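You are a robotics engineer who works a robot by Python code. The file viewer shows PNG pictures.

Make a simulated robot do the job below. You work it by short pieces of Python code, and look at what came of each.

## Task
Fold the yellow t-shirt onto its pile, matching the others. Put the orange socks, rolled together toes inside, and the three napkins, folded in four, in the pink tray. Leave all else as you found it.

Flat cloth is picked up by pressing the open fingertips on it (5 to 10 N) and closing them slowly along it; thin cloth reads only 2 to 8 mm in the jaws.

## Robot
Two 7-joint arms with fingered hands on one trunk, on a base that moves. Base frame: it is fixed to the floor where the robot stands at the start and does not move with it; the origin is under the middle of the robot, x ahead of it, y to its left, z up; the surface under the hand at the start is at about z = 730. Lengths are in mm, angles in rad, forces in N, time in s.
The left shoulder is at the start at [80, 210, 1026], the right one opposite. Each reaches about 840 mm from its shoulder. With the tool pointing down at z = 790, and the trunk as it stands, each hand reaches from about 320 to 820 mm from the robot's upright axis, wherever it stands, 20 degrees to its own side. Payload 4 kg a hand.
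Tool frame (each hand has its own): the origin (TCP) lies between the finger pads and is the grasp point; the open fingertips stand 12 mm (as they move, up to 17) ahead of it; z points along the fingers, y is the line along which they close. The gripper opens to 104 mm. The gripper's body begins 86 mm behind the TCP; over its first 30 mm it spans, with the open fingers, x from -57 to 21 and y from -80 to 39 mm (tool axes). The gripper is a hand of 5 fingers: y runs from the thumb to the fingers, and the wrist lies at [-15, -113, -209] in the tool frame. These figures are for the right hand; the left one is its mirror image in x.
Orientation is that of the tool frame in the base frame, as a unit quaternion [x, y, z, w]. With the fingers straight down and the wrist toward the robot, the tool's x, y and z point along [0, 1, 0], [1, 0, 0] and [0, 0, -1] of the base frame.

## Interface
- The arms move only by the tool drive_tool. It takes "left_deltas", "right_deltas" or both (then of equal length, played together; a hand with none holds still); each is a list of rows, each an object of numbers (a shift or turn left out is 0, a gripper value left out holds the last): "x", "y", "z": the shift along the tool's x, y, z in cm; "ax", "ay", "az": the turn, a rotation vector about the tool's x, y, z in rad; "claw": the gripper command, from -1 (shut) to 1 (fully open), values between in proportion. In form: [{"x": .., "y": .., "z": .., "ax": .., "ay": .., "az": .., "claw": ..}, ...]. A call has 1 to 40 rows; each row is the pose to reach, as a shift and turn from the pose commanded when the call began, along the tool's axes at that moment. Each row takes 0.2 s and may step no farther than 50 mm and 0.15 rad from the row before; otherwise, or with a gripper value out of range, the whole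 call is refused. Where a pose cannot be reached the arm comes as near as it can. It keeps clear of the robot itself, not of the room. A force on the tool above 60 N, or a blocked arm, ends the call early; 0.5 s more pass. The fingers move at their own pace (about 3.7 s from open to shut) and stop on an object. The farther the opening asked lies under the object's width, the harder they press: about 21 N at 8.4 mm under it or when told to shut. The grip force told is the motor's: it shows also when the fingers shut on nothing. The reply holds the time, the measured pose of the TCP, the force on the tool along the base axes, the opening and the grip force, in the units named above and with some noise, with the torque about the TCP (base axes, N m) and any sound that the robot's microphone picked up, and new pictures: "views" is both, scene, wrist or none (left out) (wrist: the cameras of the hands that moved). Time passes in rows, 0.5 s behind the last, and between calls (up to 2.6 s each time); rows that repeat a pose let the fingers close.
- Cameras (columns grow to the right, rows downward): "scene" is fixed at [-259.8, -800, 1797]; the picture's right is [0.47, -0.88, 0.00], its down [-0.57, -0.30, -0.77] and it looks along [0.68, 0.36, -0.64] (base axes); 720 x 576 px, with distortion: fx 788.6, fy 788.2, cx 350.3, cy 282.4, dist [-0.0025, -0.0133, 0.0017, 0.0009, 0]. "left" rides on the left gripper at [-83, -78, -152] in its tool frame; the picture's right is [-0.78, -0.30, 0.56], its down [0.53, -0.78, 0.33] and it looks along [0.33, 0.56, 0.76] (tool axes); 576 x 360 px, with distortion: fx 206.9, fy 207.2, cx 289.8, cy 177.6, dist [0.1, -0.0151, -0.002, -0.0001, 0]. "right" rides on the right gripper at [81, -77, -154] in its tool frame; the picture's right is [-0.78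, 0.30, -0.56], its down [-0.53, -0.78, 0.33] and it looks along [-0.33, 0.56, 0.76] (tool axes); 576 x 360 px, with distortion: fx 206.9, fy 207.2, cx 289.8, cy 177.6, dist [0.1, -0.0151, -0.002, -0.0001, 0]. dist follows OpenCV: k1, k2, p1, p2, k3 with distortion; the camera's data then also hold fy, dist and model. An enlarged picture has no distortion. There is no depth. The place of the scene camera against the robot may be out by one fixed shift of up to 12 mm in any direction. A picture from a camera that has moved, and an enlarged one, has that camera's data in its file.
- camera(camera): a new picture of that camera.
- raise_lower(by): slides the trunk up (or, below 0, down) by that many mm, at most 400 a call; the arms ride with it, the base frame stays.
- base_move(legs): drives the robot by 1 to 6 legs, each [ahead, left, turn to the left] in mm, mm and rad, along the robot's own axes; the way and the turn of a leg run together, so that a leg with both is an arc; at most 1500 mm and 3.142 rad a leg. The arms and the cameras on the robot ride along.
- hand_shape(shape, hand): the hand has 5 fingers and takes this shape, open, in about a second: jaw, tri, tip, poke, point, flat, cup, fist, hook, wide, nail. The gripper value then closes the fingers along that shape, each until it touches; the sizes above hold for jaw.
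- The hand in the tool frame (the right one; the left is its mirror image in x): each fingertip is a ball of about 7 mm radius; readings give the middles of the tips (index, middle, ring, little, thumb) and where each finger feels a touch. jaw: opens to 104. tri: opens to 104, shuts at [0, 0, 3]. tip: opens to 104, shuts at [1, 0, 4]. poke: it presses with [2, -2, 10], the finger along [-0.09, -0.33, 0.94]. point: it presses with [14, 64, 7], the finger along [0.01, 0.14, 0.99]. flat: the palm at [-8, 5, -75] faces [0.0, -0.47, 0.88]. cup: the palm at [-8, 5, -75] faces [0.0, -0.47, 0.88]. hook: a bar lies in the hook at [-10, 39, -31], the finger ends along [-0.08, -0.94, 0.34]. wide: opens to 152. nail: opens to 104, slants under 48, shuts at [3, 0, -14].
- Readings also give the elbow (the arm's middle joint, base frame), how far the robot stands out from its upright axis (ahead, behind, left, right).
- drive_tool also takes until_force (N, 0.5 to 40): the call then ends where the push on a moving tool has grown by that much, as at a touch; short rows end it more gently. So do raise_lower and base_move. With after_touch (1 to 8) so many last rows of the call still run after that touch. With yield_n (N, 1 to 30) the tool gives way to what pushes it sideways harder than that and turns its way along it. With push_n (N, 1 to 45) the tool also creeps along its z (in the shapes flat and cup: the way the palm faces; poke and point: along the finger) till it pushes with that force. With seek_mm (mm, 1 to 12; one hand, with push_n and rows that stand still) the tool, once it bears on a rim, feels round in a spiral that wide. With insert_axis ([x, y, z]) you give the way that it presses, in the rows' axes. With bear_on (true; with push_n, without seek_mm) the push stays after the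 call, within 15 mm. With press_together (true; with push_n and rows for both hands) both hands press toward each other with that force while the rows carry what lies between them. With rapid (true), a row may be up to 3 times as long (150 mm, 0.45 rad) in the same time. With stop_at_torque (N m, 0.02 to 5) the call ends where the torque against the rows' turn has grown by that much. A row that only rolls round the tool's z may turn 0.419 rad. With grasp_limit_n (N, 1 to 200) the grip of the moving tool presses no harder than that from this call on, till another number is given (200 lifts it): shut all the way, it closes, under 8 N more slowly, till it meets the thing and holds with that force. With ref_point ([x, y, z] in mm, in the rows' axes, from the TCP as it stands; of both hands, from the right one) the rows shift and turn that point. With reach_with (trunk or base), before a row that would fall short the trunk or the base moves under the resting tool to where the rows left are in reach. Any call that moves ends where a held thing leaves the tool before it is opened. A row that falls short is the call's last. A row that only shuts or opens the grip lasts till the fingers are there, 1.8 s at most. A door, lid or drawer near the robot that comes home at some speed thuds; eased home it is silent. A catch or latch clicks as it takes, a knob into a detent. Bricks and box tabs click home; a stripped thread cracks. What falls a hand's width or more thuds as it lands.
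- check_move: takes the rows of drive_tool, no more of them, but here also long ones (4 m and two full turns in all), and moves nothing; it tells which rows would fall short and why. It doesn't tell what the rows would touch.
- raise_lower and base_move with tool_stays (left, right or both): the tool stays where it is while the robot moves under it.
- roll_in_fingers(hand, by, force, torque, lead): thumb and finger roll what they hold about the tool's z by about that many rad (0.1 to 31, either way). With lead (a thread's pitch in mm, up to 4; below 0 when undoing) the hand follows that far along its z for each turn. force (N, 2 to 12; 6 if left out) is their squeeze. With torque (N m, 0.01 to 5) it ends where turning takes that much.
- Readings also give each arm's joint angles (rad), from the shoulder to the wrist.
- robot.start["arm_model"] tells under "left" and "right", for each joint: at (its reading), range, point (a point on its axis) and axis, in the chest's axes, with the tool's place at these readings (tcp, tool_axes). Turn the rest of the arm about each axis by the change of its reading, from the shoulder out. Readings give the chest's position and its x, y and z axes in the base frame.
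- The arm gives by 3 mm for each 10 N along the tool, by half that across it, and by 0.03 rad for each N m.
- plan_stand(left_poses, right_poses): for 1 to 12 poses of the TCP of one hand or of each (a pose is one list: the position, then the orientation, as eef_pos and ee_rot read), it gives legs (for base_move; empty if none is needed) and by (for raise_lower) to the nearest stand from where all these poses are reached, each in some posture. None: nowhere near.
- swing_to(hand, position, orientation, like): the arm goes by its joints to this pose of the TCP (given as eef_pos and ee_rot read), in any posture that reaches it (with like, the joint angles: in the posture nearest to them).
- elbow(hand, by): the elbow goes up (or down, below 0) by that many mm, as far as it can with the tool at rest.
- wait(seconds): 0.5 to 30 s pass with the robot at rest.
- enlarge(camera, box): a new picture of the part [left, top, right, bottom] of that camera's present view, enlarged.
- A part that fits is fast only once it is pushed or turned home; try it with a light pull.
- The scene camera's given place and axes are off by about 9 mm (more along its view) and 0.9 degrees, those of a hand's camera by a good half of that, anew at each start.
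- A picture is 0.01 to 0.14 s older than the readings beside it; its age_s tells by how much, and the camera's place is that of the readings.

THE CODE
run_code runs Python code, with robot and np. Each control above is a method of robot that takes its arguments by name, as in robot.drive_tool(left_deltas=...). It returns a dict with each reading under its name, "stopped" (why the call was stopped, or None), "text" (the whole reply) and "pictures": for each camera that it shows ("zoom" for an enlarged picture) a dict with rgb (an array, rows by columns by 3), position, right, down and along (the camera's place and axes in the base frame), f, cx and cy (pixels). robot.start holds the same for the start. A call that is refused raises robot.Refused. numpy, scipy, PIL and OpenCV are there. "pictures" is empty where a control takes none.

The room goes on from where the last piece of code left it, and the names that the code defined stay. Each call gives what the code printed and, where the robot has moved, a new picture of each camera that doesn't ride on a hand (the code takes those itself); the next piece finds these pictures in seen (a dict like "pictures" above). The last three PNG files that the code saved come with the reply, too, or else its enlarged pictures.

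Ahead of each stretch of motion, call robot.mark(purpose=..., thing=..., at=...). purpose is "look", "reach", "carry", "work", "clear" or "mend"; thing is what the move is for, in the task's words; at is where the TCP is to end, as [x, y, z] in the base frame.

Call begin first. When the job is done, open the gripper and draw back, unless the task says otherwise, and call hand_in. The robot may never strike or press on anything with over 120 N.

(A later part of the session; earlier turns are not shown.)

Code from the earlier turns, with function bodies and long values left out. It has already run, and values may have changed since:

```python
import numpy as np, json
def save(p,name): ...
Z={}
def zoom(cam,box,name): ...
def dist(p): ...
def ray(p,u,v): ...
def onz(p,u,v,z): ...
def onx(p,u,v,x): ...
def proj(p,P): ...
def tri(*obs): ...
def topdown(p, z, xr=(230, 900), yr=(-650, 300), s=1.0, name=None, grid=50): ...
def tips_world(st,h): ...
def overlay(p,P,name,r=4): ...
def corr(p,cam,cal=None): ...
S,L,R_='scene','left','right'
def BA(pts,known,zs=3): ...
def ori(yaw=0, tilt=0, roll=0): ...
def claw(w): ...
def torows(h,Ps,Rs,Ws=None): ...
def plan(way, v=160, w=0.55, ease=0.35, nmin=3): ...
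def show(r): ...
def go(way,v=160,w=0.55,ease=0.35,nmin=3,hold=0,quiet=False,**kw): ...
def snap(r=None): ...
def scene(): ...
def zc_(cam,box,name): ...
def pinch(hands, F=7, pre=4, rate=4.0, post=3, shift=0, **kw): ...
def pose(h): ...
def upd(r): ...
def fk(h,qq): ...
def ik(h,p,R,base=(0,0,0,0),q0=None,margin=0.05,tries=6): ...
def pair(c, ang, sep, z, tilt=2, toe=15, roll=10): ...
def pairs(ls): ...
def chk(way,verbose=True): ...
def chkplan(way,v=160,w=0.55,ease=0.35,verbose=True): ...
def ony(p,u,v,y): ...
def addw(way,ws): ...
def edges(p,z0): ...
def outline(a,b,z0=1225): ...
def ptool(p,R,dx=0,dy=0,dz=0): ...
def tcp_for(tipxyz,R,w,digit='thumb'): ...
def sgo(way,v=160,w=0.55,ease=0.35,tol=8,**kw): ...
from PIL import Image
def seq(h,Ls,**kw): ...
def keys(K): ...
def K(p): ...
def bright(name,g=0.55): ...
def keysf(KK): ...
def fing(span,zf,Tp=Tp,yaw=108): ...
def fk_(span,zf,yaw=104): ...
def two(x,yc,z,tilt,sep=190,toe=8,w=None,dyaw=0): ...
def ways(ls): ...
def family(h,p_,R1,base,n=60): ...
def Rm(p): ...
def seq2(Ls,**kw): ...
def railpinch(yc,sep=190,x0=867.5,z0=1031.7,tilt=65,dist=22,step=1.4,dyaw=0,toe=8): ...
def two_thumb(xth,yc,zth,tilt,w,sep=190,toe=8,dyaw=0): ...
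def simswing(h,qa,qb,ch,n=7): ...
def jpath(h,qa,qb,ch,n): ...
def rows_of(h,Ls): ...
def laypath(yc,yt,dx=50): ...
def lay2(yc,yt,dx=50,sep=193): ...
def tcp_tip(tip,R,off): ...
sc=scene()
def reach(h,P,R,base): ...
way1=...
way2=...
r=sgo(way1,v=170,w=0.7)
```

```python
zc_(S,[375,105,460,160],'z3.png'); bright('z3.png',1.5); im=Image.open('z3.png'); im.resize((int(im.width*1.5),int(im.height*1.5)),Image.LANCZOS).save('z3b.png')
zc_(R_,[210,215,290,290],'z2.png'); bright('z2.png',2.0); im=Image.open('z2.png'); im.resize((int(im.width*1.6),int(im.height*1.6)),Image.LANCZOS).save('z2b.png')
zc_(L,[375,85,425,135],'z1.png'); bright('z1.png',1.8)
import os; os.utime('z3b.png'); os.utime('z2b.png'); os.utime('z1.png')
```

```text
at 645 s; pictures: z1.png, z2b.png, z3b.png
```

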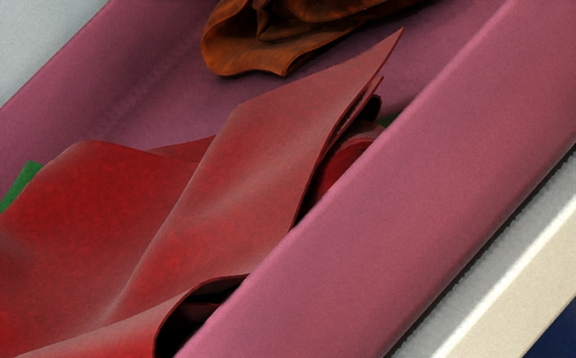

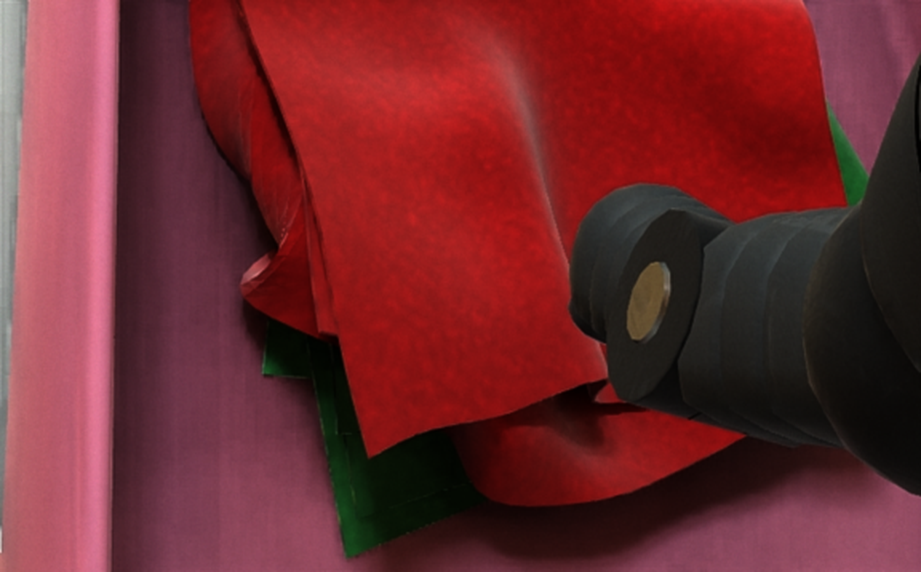

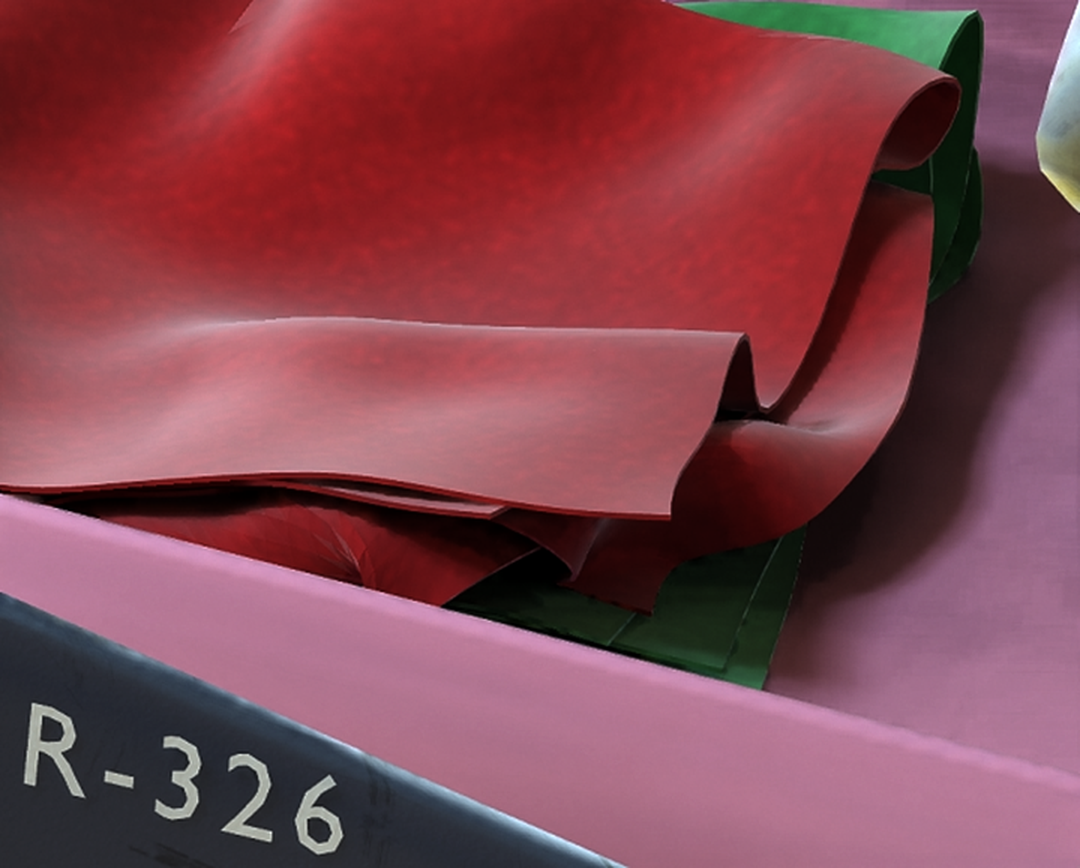

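```python
a,b,c=Z['z3.png'],Z['z2.png'],Z['z1.png']
print('corner',tri((a,670/1.5,517/1.5),(b,370/1.6,457/1.6),(c,403,28)))
print('crest end',tri((a,745/1.5,335/1.5),(c,238,104)), tri((b,592/1.6,383/1.6),(c,238,104)))
print('valley end',tri((a,768/1.5,410/1.5),(b,606/1.6,398/1.6)))
print('inner corner',tri((a,503/1.5,513/1.5),(b,318/1.6,335/1.6)))
for uv in ((150,240),(105,315)): print('crest',[onx(c,*uv,x).round() for x in (780,790,800)])
for uv in ((540,170),(505,50)): print('crest r',[onz(b,uv[0]/1.6,uv[1]/1.6,z).round() for z in (1190,1200,1210)])
for uv in ((400,320),(230,325)): print('crest s',[onx(a,uv[0]/1.5,uv[1]/1.5,x).round() for x in (780,790,800)])
print('bulge',[onz(b,520/1.6,505/1.6,z).round() for z in (1180,1190)],[ony(a,810/1.5,430/1.5,y).round() for y in (-395,-405)])
```

```text
corner (array([ 741.3, -402.4, 1194. ]), [0.5, 0.8, 1.2])
crest end (array([ 788.9, -392.1, 1192.5]), [0.6, 0.6]) (array([ 787.5, -391.9, 1192.5]), [1.4, 1.4])
valley end (array([ 801. , -391.1, 1175.4]), [0.0, 0.0])
inner corner (array([ 733.2, -384. , 1193.4]), [0.6, 0.6])
crest [array([ 780., -336., 1188.]), array([ 790., -344., 1183.]), array([ 800., -352., 1179.])]
crest [array([ 780., -311., 1182.]), array([ 790., -319., 1177.]), array([ 800., -326., 1172.])]
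crest r [array([ 783., -352., 1190.]), array([ 776., -357., 1200.]), array([ 769., -361., 1210.])]
crest r [array([ 779., -328., 1190.]), array([ 772., -333., 1200.]), array([ 765., -338., 1210.])]
crest s [array([ 780., -350., 1188.]), array([ 790., -346., 1182.]), array([ 800., -342., 1176.])]
crest s [array([ 780., -327., 1181.]), array([ 790., -323., 1175.]), array([ 800., -318., 1169.])]
bulge [array([ 776., -409., 1180.]), array([ 770., -411., 1190.])] [array([ 806., -395., 1171.]), array([ 779., -405., 1187.])]
at 645 s; pictures: none, as the robot has not moved
```

```python
robot.mark(purpose="mend",thing="red napkin",at=[750,-392,1193])
Rg=ori(69,22,0)
way={'right':[([738,-398,1260],ori(68,20),44),([747,-397,1215],Rg,42),([749.5,-392.5,1195],Rg,42)],
     'left':[([598,-72,1258],ori(-36,33),50),([594,-72,1257],ori(-39,31),50),([590,-72,1256],ori(-42,30),50)]}
way.pop('left')
r=sgo(way,v=90)
p_,R1=pose('right'); print([np.round(p_+R1.apply(t),1) for t in r['right_fingertips']], r['right_joint angles'])
snap(); zc_(R_,[210,140,370,300],'z2.png'); bright('z2.png',1.4); zc_(L,[365,60,445,135],'z1.png'); bright('z1.png',1.5)
```

```text
t=647.5 stopped=None
 left p=[604.0, -71.2, 1260.1] F=[-0.3, -1.2, -0.4] w=49.3 f=0.0 elbow=[251.0, 10.0, 1127.0]
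 right p=[749.3, -392.4, 1194.1] F=[-0.2, 0.3, -0.5] w=42.9 f=0.0 elbow=[405.0, -564.0, 1265.0]
[array([ 754.4, -363.6, 1200.8]), array([ 769.6, -371.2, 1201.4]), array([ 784.8, -377.7, 1204.7]), array([ 797.6, -385.7, 1216.9]), array([ 740.3, -416.5, 1180.5])] [0.852, 1.052, -0.908, 1.072, 1.742, -1.433, -1.21]
at 647 s; pictures: scene, r.png, z2.png, z1.png
```

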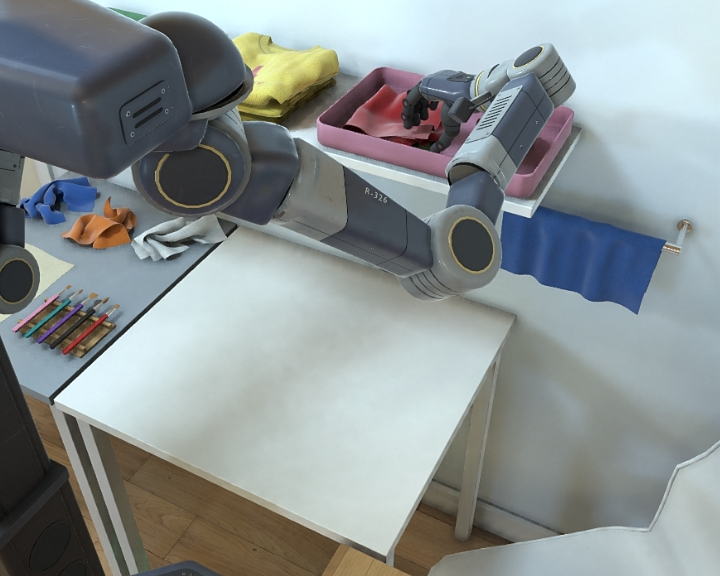

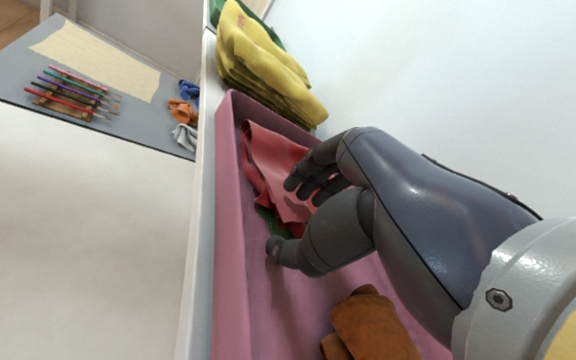

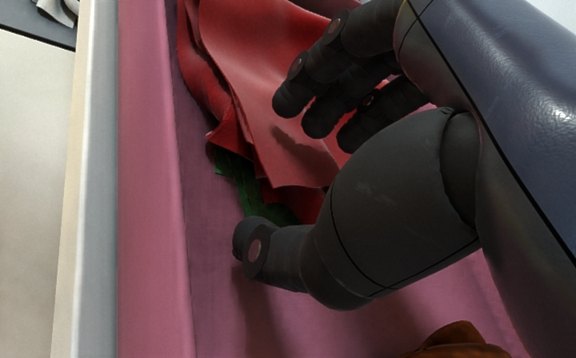

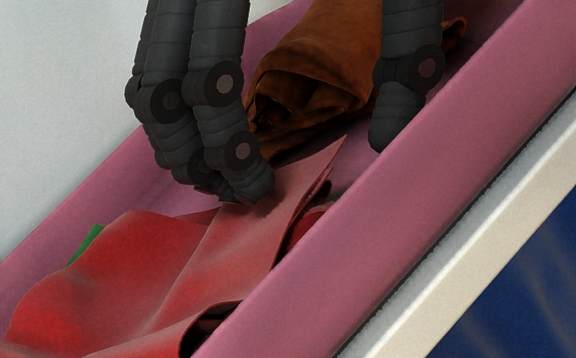

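```python
zc_(S,[400,105,460,160],'z3.png')
print('corner',tri((Z['z2.png'],273,188),(Z['z1.png'],347,134)),'L3',tri((Z['z2.png'],256,178),(Z['z1.png'],332,168)))
print('thumb tip',tri((Z['z2.png'],250,240),(Z['z1.png'],390,135)),'index',tri((Z['z2.png'],288,101),(Z['z1.png'],254,185)))
```

```text
corner (array([ 741.1, -402.6, 1194. ]), [1.2, 1.2]) L3 (array([ 743.3, -392.5, 1186. ]), [2.7, 2.7])
thumb tip (array([ 737.3, -416.8, 1181.7]), [2.0, 2.0]) index (array([ 752.2, -364.4, 1202.8]), [0.7, 0.7])
at 647 s; pictures: z3.png
```

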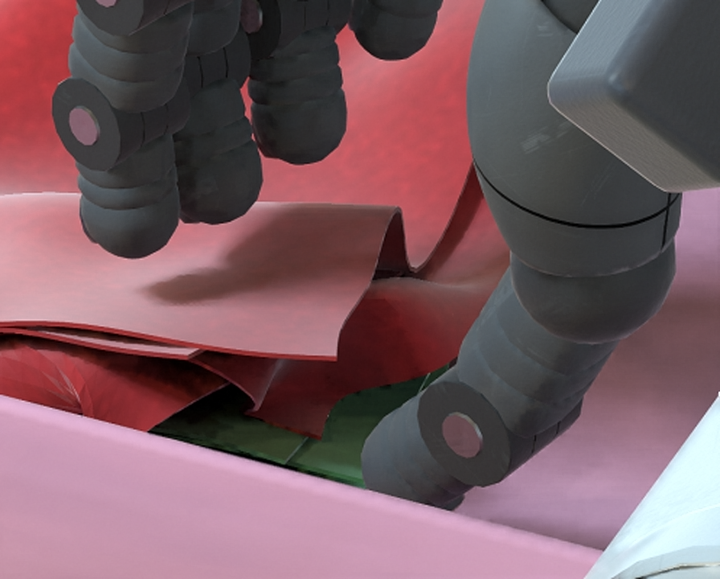

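```python
Ls=[((749.5,-391.5,1194.5),Rg,w_) for w_ in (36,30,24,18,12,6,0,0,0)]
r=seq('right',Ls)
print('\n'.join(l for l in r['text'].split('\n') if 'right_finger' in l))
r=go({'right':[([750,-385,1215],Rg),([752,-370,1245],Rg)]},v=50)
snap(); zc_(R_,[200,130,380,310],'z2.png'); bright('z2.png',1.4); zc_(S,[350,60,470,160],'z3.png')
```

```text
t=651.1 stopped=None
 left p=[604.1, -71.2, 1260.1] F=[-0.6, -1.1, 0.0] w=49.3 f=0.0 elbow=[251.0, 10.0, 1127.0]
 right p=[749.6, -391.6, 1195.3] F=[0.1, 0.3, -0.7] w=2.9 f=21.1 elbow=[407.0, -563.0, 1266.0]
right_finger_force: 21.1
right_fingertips: [[6.5, 8.2, 4.2], [-11.0, 6.8, 3.3], [-28.6, 4.4, 0.9], [-43.4, 5.6, -11.7], [1.1, -0.4, -1.0]]
t=653.1 stopped=None
 left p=[604.0, -71.2, 1260.1] F=[-0.1, -1.4, -0.1] w=49.3 f=0.1 elbow=[251.0, 10.0, 1127.0]
 right p=[752.2, -370.1, 1244.9] F=[-1.3, -0.4, -1.6] w=0.4 f=21.0 elbow=[419.0, -567.0, 1285.0]
at 653 s; pictures: scene, r.png, z2.png, z3.png
```

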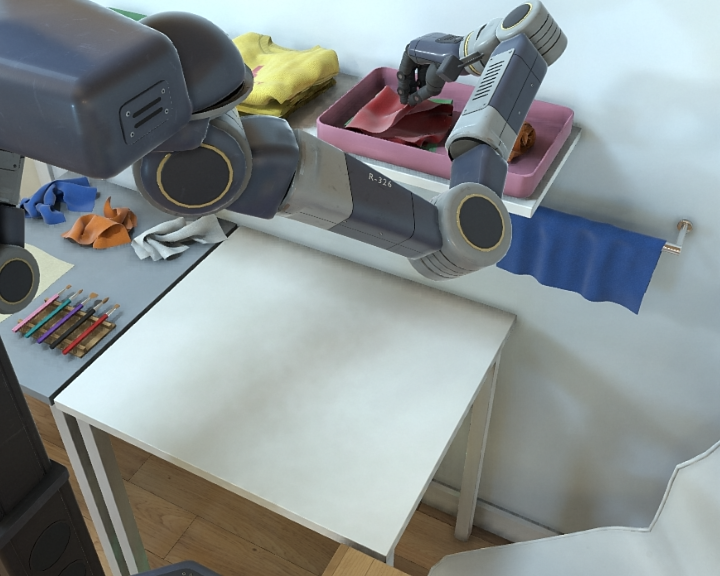

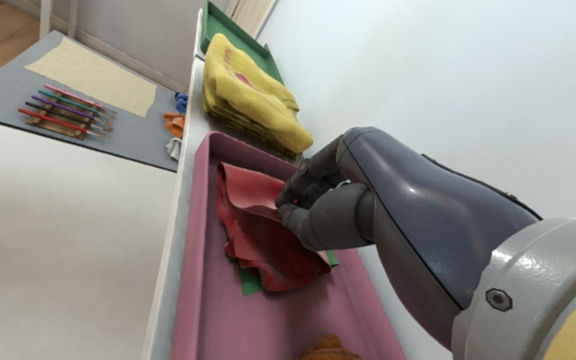

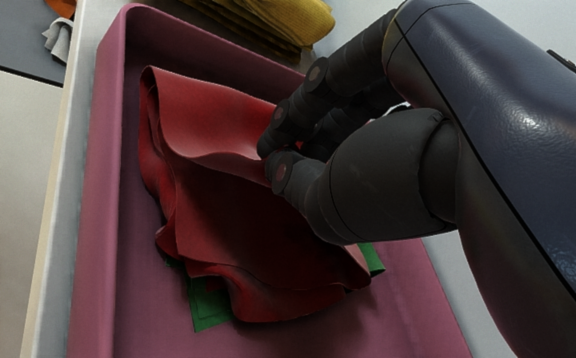

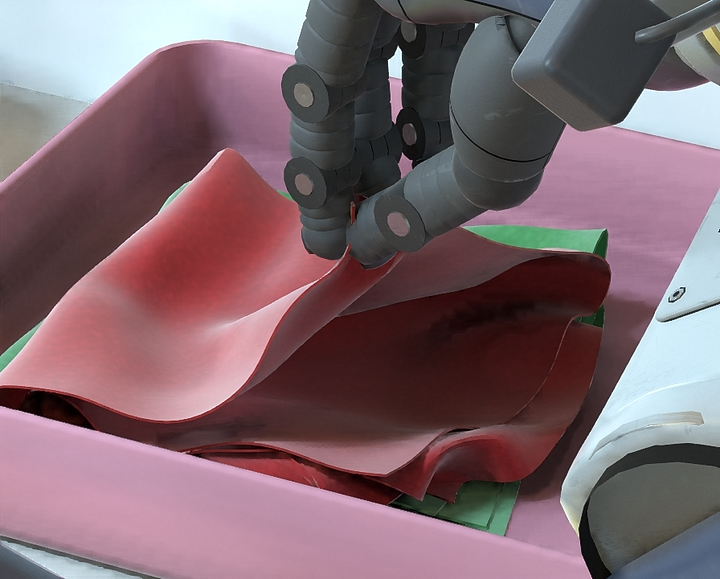

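```python
robot.mark(purpose="mend",thing="red napkin",at=[600,-380,1500])
wa=[([765,-340,1330],ori(66,22)),([775,-325,1440],ori(55,26)),([775,-325,1545],ori(40,32))]
wb=[([700,-345,1560],ori(25,32)),([600,-385,1500],ori(10,28))]
ok=chkplan({'right':wa+wb}); print(ok)
if ok:
    r=sgo({'right':wa},v=110); print(r['right_joint angles'])
    snap()
```

```text
True
t=656.6 stopped=None
 left p=[603.9, -71.0, 1260.1] F=[0.6, -0.9, -0.4] w=49.3 f=0.2 elbow=[250.0, 12.0, 1128.0]
 right p=[775.2, -325.3, 1545.2] F=[-0.9, -0.6, -1.7] w=0.4 f=21.0 elbow=[451.0, -583.0, 1445.0]
[0.784, 1.686, -0.759, 1.288, 1.635, -1.19, -0.148]
at 657 s; pictures: scene, l.png, r.png
```

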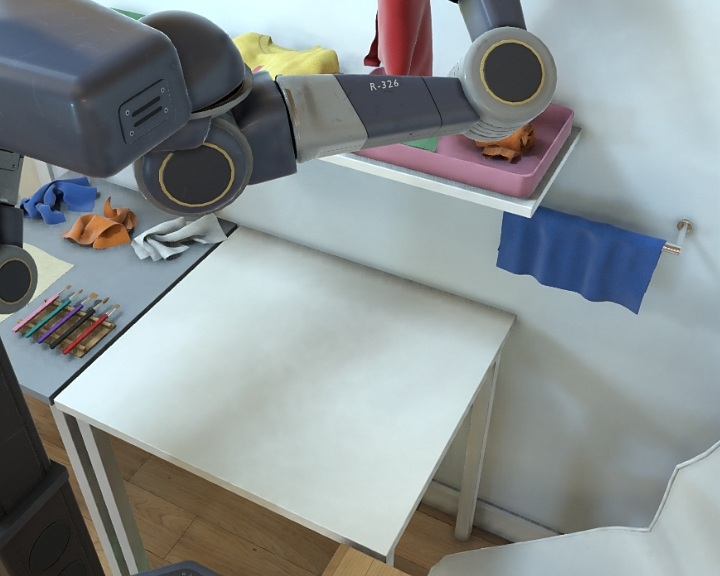

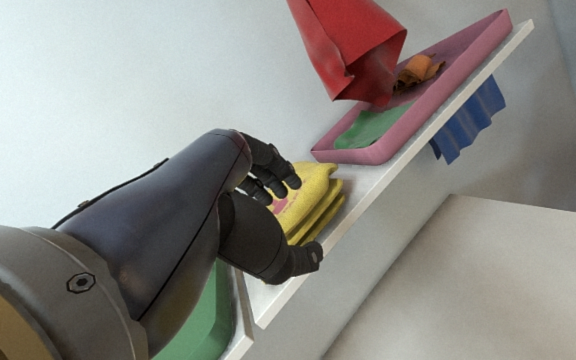

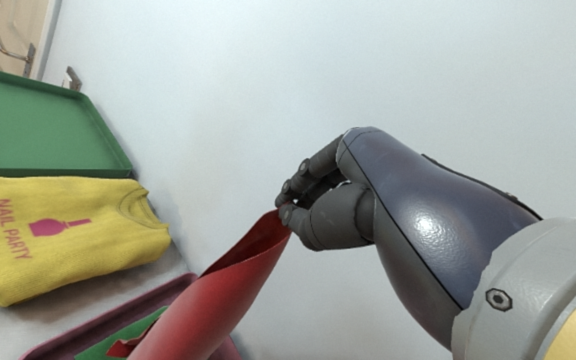

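```python
zc_(L,[270,0,450,150],'z1.png'); bright('z1.png',1.3)
wb=[([755,-330,1580],ori(36,33)),([680,-345,1582],ori(22,32)),([595,-365,1530],ori(10,28))]
r=sgo({'right':wb},v=110); print(r['right_joint angles'])
snap()
```

```text
t=662.4 stopped=None
 left p=[604.0, -71.3, 1260.0] F=[2.2, -1.3, 0.1] w=49.3 f=0.0 elbow=[252.0, 8.0, 1127.0]
 right p=[594.9, -365.8, 1530.1] F=[-1.6, -0.5, -0.3] w=0.2 f=20.9 elbow=[388.0, -627.0, 1450.0]
[1.059, 1.719, -0.452, 2.016, 1.374, -1.709, 0.709]
at 663 s; pictures: scene, z1.png, l.png, r.png
```

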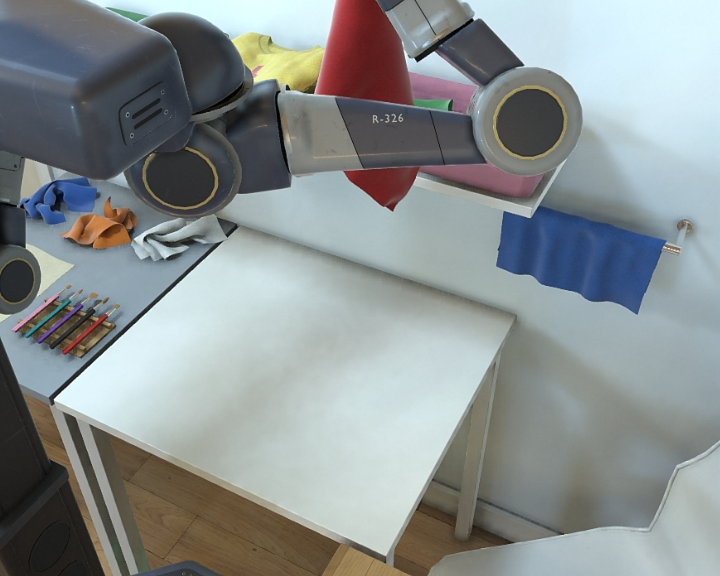

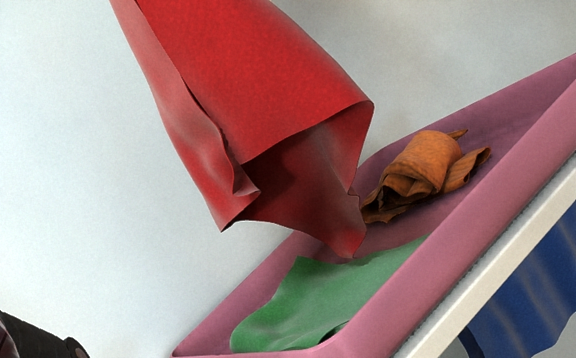

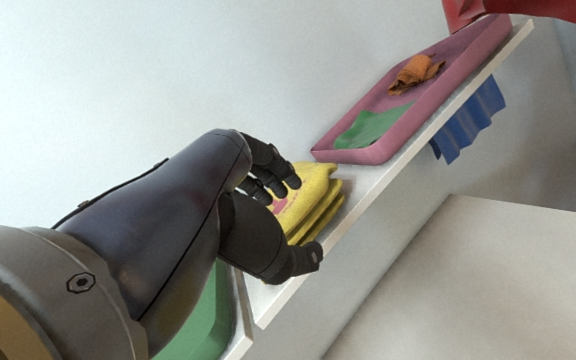

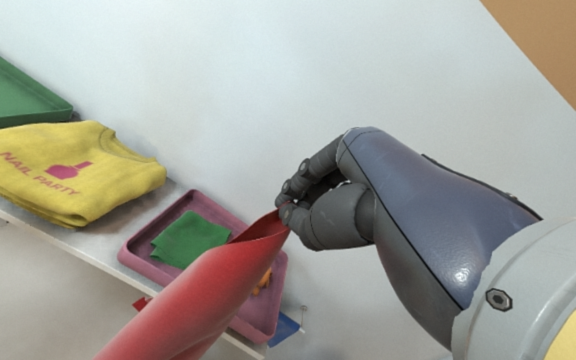

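```python
robot.mark(purpose="mend",thing="red napkin",at=[610,-200,1290])
r=sgo({'left':[([605,-130,1280],ori(-55,50),45),([605,-185,1290],ori(-70,62),40)]},v=120); print(r['left_joint angles'])
snap(); zc_(L,[270,40,470,280],'z1.png'); bright('z1.png',1.3); zc_(R_,[60,190,300,360],'z2.png')
```

```text
t=665.6 stopped=None
 left p=[605.0, -184.0, 1290.3] F=[-0.3, 0.6, 1.0] w=40.9 f=0.2 elbow=[287.0, -33.0, 1140.0]
 right p=[595.0, -365.9, 1529.4] F=[-1.3, -0.1, -0.1] w=0.2 f=21.2 elbow=[388.0, -627.0, 1450.0]
[-0.991, 0.356, 1.131, 1.899, 1.321, -1.442, -1.122]
at 666 s; pictures: scene, r.png, z1.png, z2.png
```

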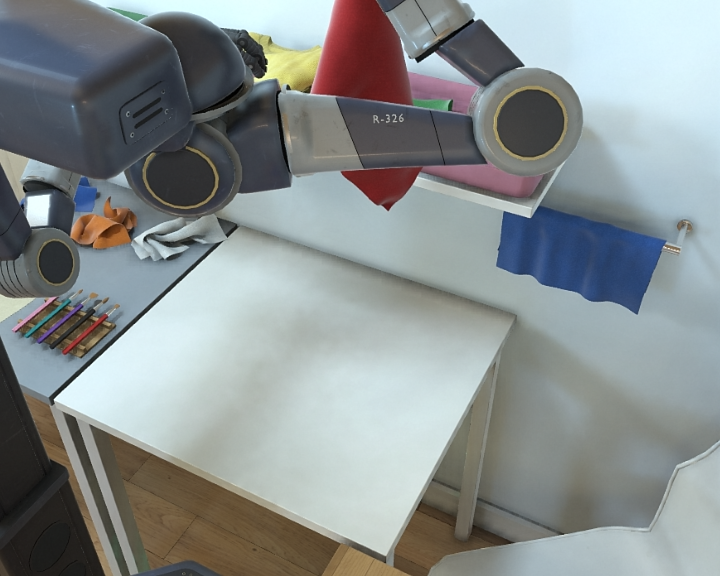

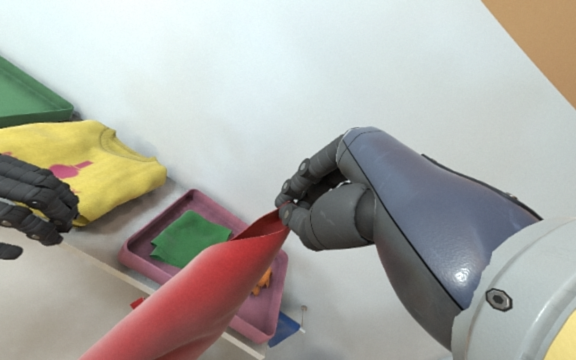

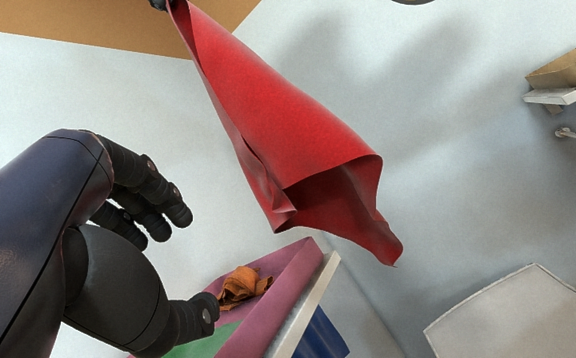

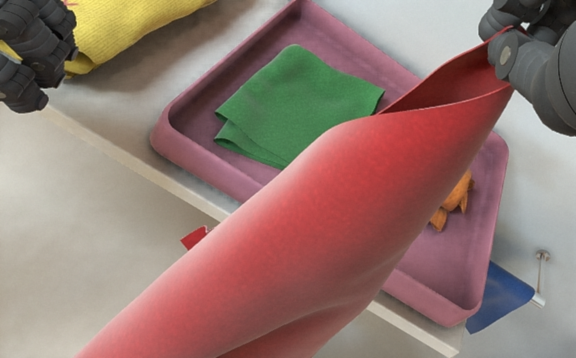

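```python
zc_(L,[345,125,425,215],'z1.png'); bright('z1.png',1.8); im=Image.open('z1.png'); im.resize((int(im.width*1.8),int(im.height*1.8)),Image.LANCZOS).save('z1b.png')
zc_(R_,[115,280,175,330],'z2.png'); bright('z2.png',1.2); os.utime('z1b.png'); zc_(S,[290,0,440,220],'z3.png')
```

```text
at 668 s; pictures: z1b.png, z2.png, z3.png
```

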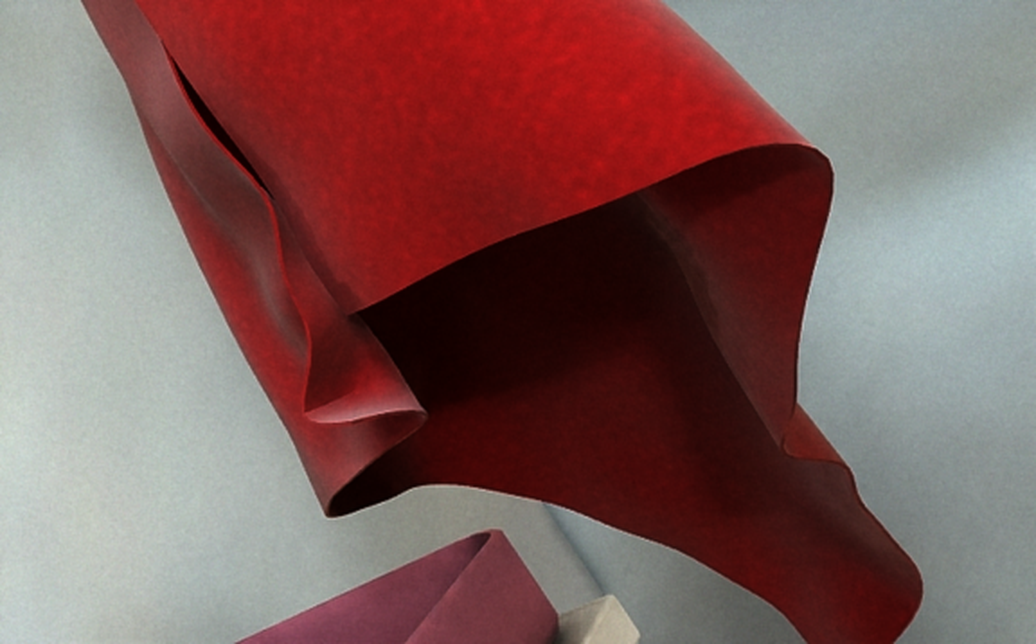

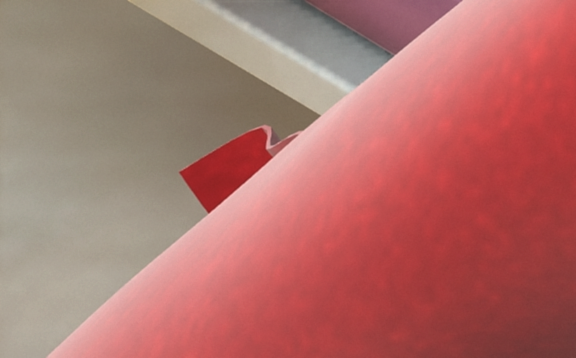

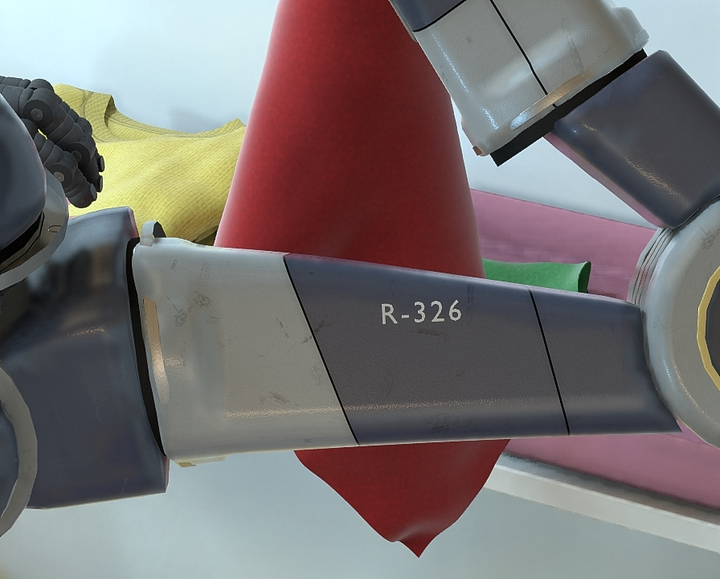

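```python
a,b=Z['z1.png'],Z['z2.png']
print('corner',tri((a,303/1.8,411/1.8),(b,179,173)))
for ua in ((310,350),(290,290),(270,200),(360,420),(425,413),(390,365)):
    print(ua,[(ub,tri((a,ua[0]/1.8,ua[1]/1.8),(b,*ub))) for ub in ((265,126),(270,150),(208,212),(225,143)) if tri((a,ua[0]/1.8,ua[1]/1.8),(b,*ub))[1][0]<2.5])
for ua in ((425,413),(355,312),(330,515),(270,200),(310,350)): print(ua,[ony(a,ua[0]/1.8,ua[1]/1.8,y).round() for y in (-310,-330,-350)])
print(a['position'])
```

```text
corner (array([ 600.7, -307. , 1282.8]), [4.1, 4.1])
(310, 350) [((265, 126), (array([ 602.7, -315.8, 1293.5]), [1.5, 1.5])), ((270, 150), (array([ 602.1, -318.4, 1292.7]), [0.4, 0.4])), ((225, 143), (array([ 599.2, -311.6, 1293. ]), [0.1, 0.1]))]
(290, 290) [((265, 126), (array([ 598.4, -315.4, 1304.4]), [0.6, 0.6])), ((270, 150), (array([ 597.7, -317.9, 1303.8]), [1.2, 1.2])), ((225, 143), (array([ 595. , -311.3, 1303.7]), [0.9, 0.9]))]
(270, 200) [((265, 126), (array([ 591.3, -315.1, 1320. ]), [0.1, 0.1])), ((270, 150), (array([ 590.6, -317.5, 1319.5]), [1.6, 1.6])), ((225, 143), (array([ 588.2, -311.2, 1319.1]), [1.3, 1.3]))]
(360, 420) [((208, 212), (array([ 598.6, -316.1, 1276.5]), [2.2, 2.2]))]
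(425, 413) []
(390, 365) [((208, 212), (array([ 592. , -317.2, 1283.7]), [1.3, 1.3]))]
(425, 413) [array([ 587., -310., 1273.]), array([ 596., -330., 1272.]), array([ 604., -350., 1270.])]
(355, 312) [array([ 588., -310., 1295.]), array([ 596., -330., 1294.]), array([ 604., -350., 1294.])]
(330, 515) [array([ 613., -310., 1265.]), array([ 624., -330., 1263.]), array([ 634., -350., 1260.])]
(270, 200) [array([ 589., -310., 1320.]), array([ 598., -330., 1321.]), array([ 606., -350., 1323.])]
(310, 350) [array([ 599., -310., 1293.]), array([ 608., -330., 1293.]), array([ 617., -350., 1292.])]
[ 477.79  -51.25 1297.85]
at 668 s; pictures: none, as the robot has not moved
```

```python
Rl=ori(-4,6,52)
way={'left':[([603,-220,1305],ori(-40,38,28),40),([600,-278,1305],Rl,36)]}
ok=chkplan({'left':way['left']+[([599,-318,1284],Rl,30)]}); print(ok)
if ok:
    r=sgo(way,v=100,w=0.7); print(r['left_joint angles'])
    snap(); zc_(L,[240,130,400,290],'z1.png'); bright('z1.png',1.5); zc_(R_,[90,255,190,345],'z2.png')
```

```text
True
t=670.3 stopped=None
 left p=[600.0, -277.9, 1305.2] F=[0.1, 0.6, 0.6] w=36.1 f=0.0 elbow=[279.0, -132.0, 1194.0]
 right p=[595.0, -365.8, 1529.4] F=[-0.8, -0.3, -0.8] w=0.2 f=20.7 elbow=[388.0, -627.0, 1451.0]
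[-1.33, 0.731, 0.934, 2.039, -0.005, -1.48, 0.419]
at 670 s; pictures: scene, r.png, z1.png, z2.png
```

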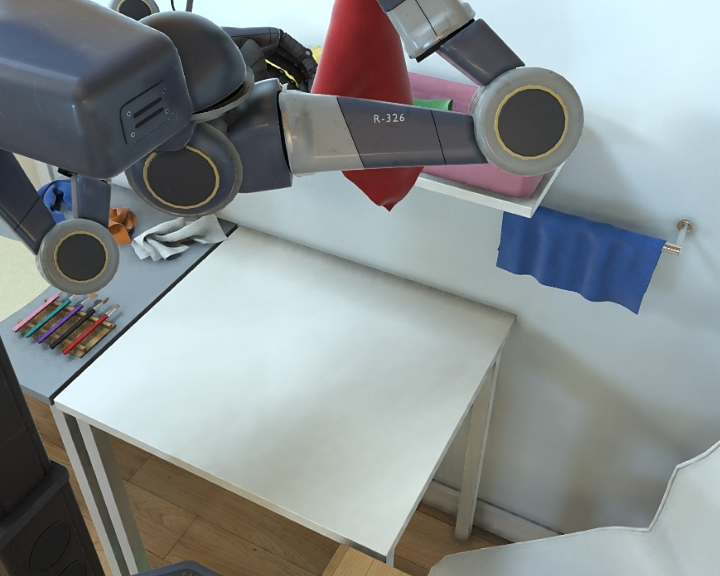

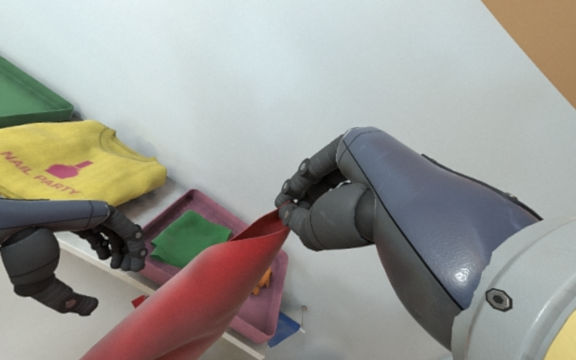

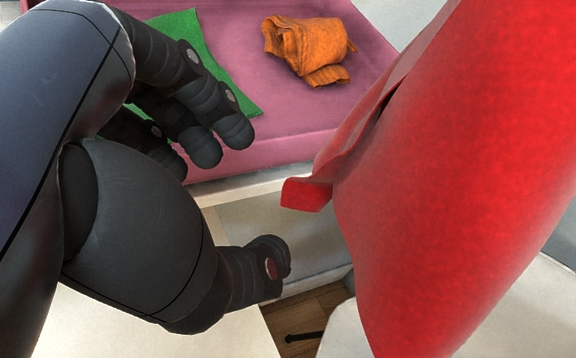

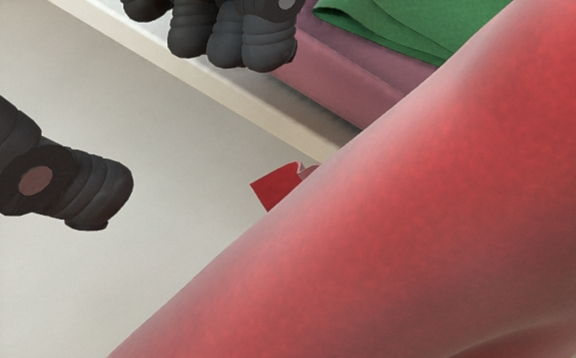

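```python
a,b=Z['z1.png'],Z['z2.png']
print('corner',tri((a,281,206),(b,250,184)),'up',tri((a,287,178),(b,298,162)),'low',tri((a,313,211),(b,268,211)))
print('thumb',tri((a,270,253),(b,110,187)),'index',tri((a,238,133),(b,269,48)))
p_,R1=pose('left'); print([np.round(p_+R1.apply(t),1) for t in r['left_fingertips']])
print([onx(a,333,185,x).round() for x in (595,605,615)],[onx(a,335,215,x).round() for x in (575,585,595)])
```

```text
corner (array([ 601.5, -307.6, 1281.4]), [0.4, 0.4]) up (array([ 612. , -315.1, 1285.6]), [0.8, 0.8]) low (array([ 593.8, -317.3, 1287.2]), [0.6, 0.6])
thumb (array([ 573.8, -279.1, 1304.2]), [0.1, 0.1]) index (array([ 621.3, -285.3, 1313.4]), [0.2, 0.2])
[array([ 624. , -285.9, 1309.8]), array([ 626.2, -275.8, 1296.7]), array([ 629.7, -262.9, 1285.4]), array([ 633. , -244.5, 1282. ]), array([ 574.7, -279.2, 1299.5])]
[array([ 595., -322., 1302.]), array([ 605., -338., 1284.]), array([ 615., -353., 1265.])] [array([ 575., -302., 1318.]), array([ 585., -320., 1295.]), array([ 595., -337., 1273.])]
at 670 s; pictures: none, as the robot has not moved
```

```python
Rl=ori(-4,-8,52)
c=np.array([604.5,-319,1281.])
tcp=c-Rl.apply([-2.5,2,2.5]); print(tcp,[np.round(tcp+Rl.apply(t),1) for t in ([-6,22,4],[11,22,4],[0,-22,3])])
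robot.mark(purpose="mend",thing="red napkin",at=list(tcp))
r=sgo({'left':[(tcp+[0,16,6],Rl,32),(tcp,Rl,28)]},v=60)
snap(); zc_(L,[240,130,400,290],'z1.png'); bright('z1.png',1.5); zc_(R_,[90,255,190,345],'z2.png')
```

```text
[ 602.71 -315.36 1280.85] [array([ 624.3, -323.7, 1280. ]), array([ 623.1, -313.2, 1266.8]), array([ 580.6, -316.2, 1282.1])]
t=671.8 stopped=None
 left p=[602.4, -314.9, 1280.6] F=[0.0, 1.3, -1.1] w=29.7 f=0.2 elbow=[291.0, -154.0, 1216.0]
 right p=[594.8, -365.9, 1529.5] F=[-1.4, -0.8, -0.6] w=0.2 f=20.9 elbow=[388.0, -627.0, 1451.0]
at 672 s; pictures: scene, r.png, z1.png, z2.png
```

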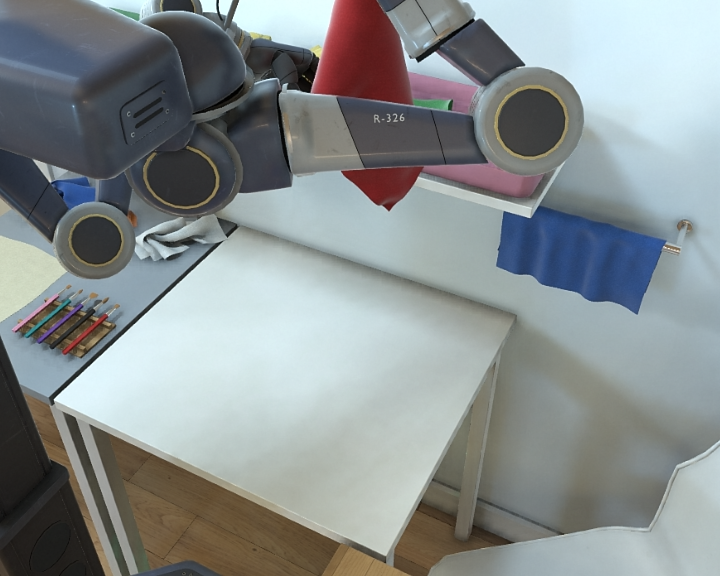

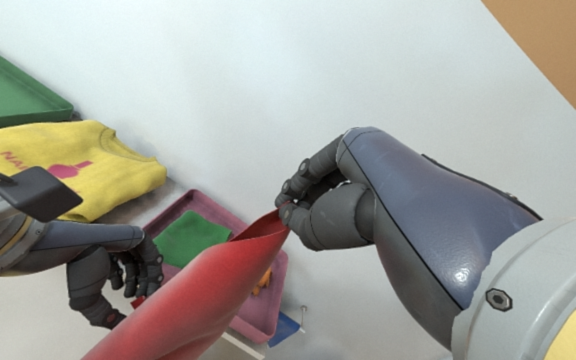

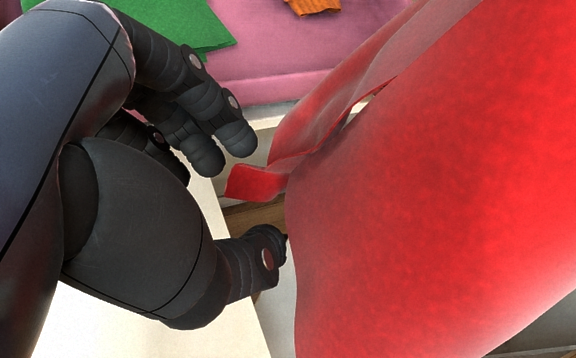

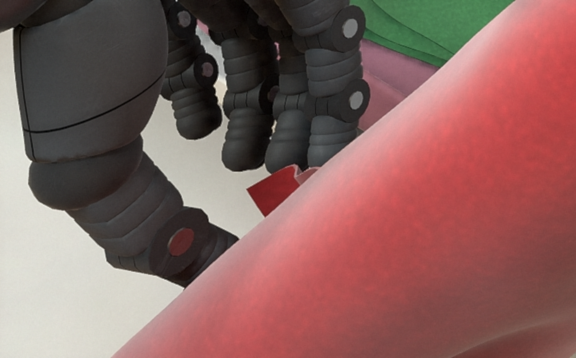

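```python
Ls=[(tcp+[0,-2,0],Rl,w_) for w_ in (22,16,10,4,0,0,0)]
r=seq('left',Ls)
print('\n'.join(l for l in r['text'].split('\n') if 'left_finger' in l))
r=go({'left':[(tcp+[-2,40,18],ori(-4,0,45))]},v=60)
snap(); zc_(L,[240,100,440,300],'z1.png'); bright('z1.png',1.5)
```

```text
t=674.8 stopped=None
 left p=[602.5, -318.0, 1281.2] F=[-0.1, -1.8, 1.7] w=3.5 f=20.9 elbow=[289.0, -158.0, 1219.0]
 right p=[595.0, -365.8, 1529.0] F=[-1.5, -0.5, -2.0] w=0.2 f=21.4 elbow=[388.0, -627.0, 1451.0]
left_finger_force: 20.9
left_fingertips: [[-7.7, 6.8, 3.0], [11.0, 7.3, 2.3], [28.7, 4.1, 1.5], [43.1, 4.2, -12.6], [1.1, 0.3, -0.9]]
t=676.5 stopped=None
 left p=[601.0, -275.2, 1298.5] F=[0.3, -0.4, -0.9] w=2.9 f=21.4 elbow=[298.0, -148.0, 1212.0]
 right p=[595.0, -366.0, 1529.4] F=[-1.3, -0.6, -0.9] w=0.2 f=21.0 elbow=[388.0, -627.0, 1451.0]
at 677 s; pictures: scene, l.png, r.png, z1.png
```

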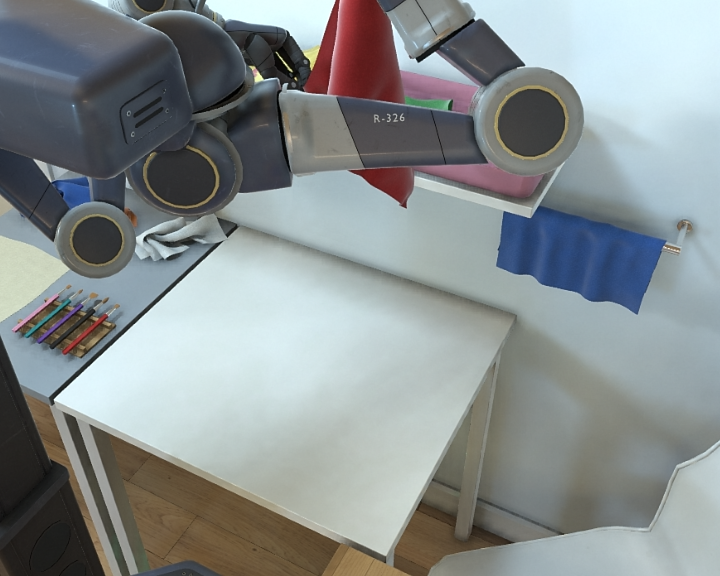

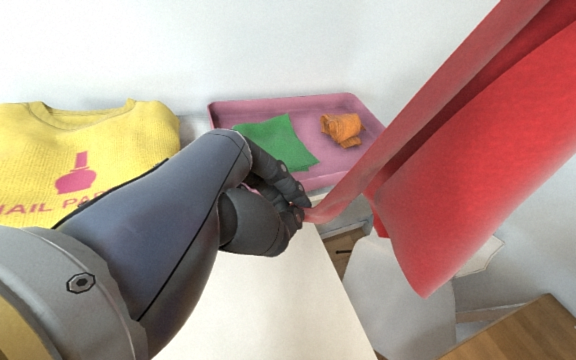

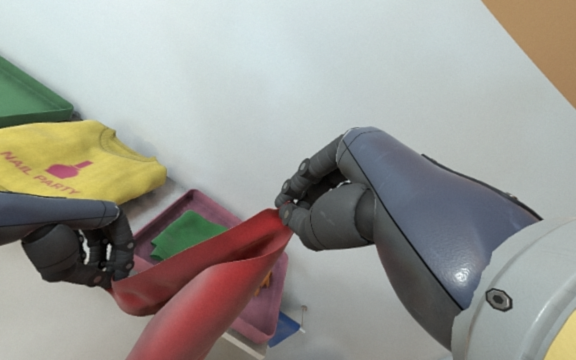

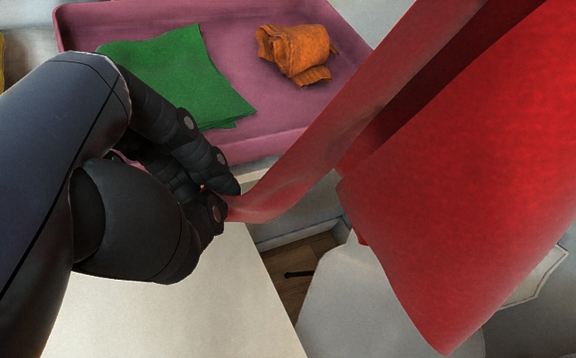

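```python
robot.mark(purpose="mend",thing="red napkin",at=[600,-206,1070])
wl=[];wr=[]
for t in (0.25,0.5,0.75,1.0):
    ang=np.radians(68.5*(1-t)); d=np.array([0,-np.cos(ang),np.sin(ang)])*(248+3*t)
    m=np.array([598,-320,1414.])*(1-t)+np.array([600,-80,1325.])*t
    wl.append((m-d/2,ori(-4-2*t,22*t,45-31*t))); wr.append((m+d/2,ori(10-4*t,28-6*t,-18*t)))
way={'left':wl,'right':wr}
ok=chkplan(way); print(ok)
if ok:
    r=sgo(way,v=130); print(r['left_joint angles'],r['right_joint angles'])
    snap(); zc_(S,[100,0,400,240],'z3.png')
```

```text
True
t=680.2 stopped=None
 left p=[600.6, 46.1, 1325.8] F=[1.3, -3.4, 1.6] w=0.4 f=20.9 elbow=[455.0, -159.0, 1397.0]
 right p=[599.6, -202.2, 1324.9] F=[-1.1, 2.0, 1.7] w=0.2 f=20.7 elbow=[446.0, -568.0, 1330.0]
[-0.745, 1.494, 1.292, 2.342, -0.599, -2.012, -1.26] [0.744, 1.271, -1.213, 2.356, 0.651, -1.475, 1.311]
at 680 s; pictures: scene, l.png, r.png, z3.png
```

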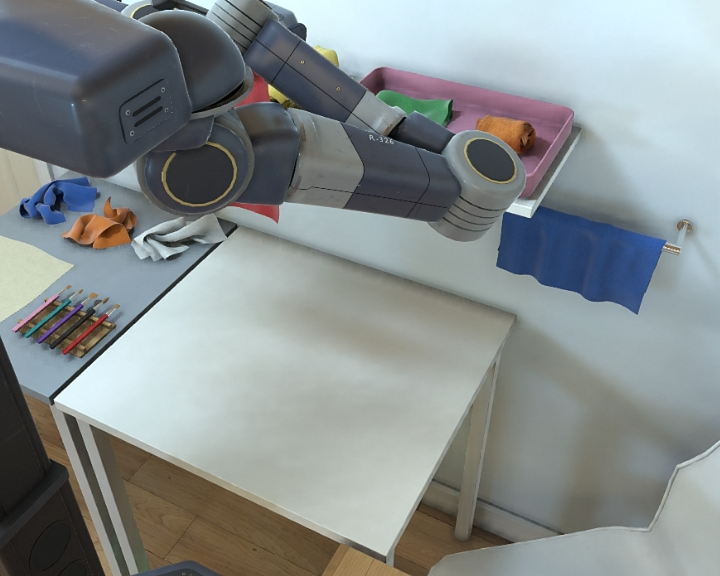

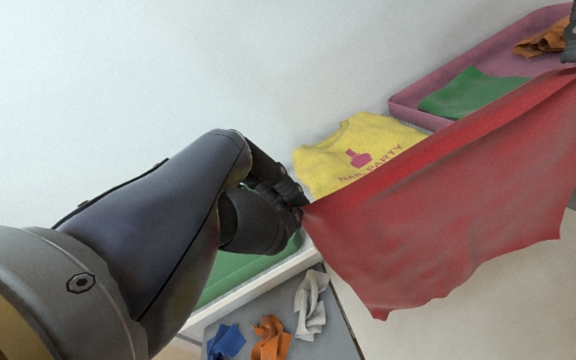

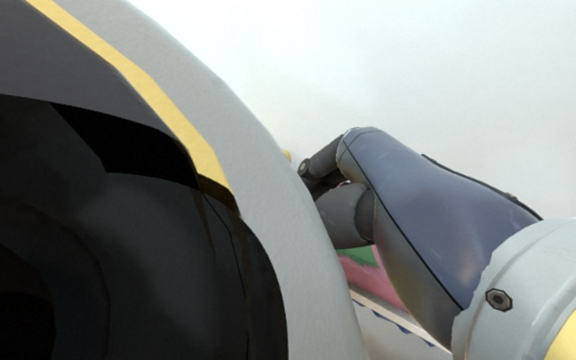

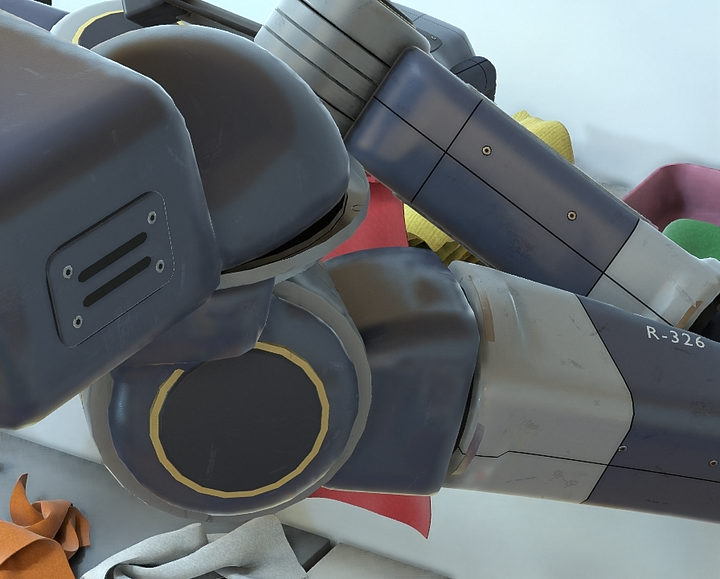

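```python
r=upd(robot.elbow(hand='left',by=-230)); show(r); print(r['left_joint angles'])
snap()
```

```text
t=682.3 stopped=None
 left p=[600.7, 46.1, 1325.7] F=[1.2, -3.7, 1.4] w=0.4 f=21.5 elbow=[455.0, -159.0, 1397.0]
 right p=[599.4, -202.2, 1324.8] F=[-1.2, 2.2, 1.5] w=0.2 f=20.9 elbow=[445.0, -569.0, 1330.0]
[-0.745, 1.494, 1.292, 2.342, -0.599, -2.011, -1.26]
at 682 s; pictures: scene, l.png, r.png
```

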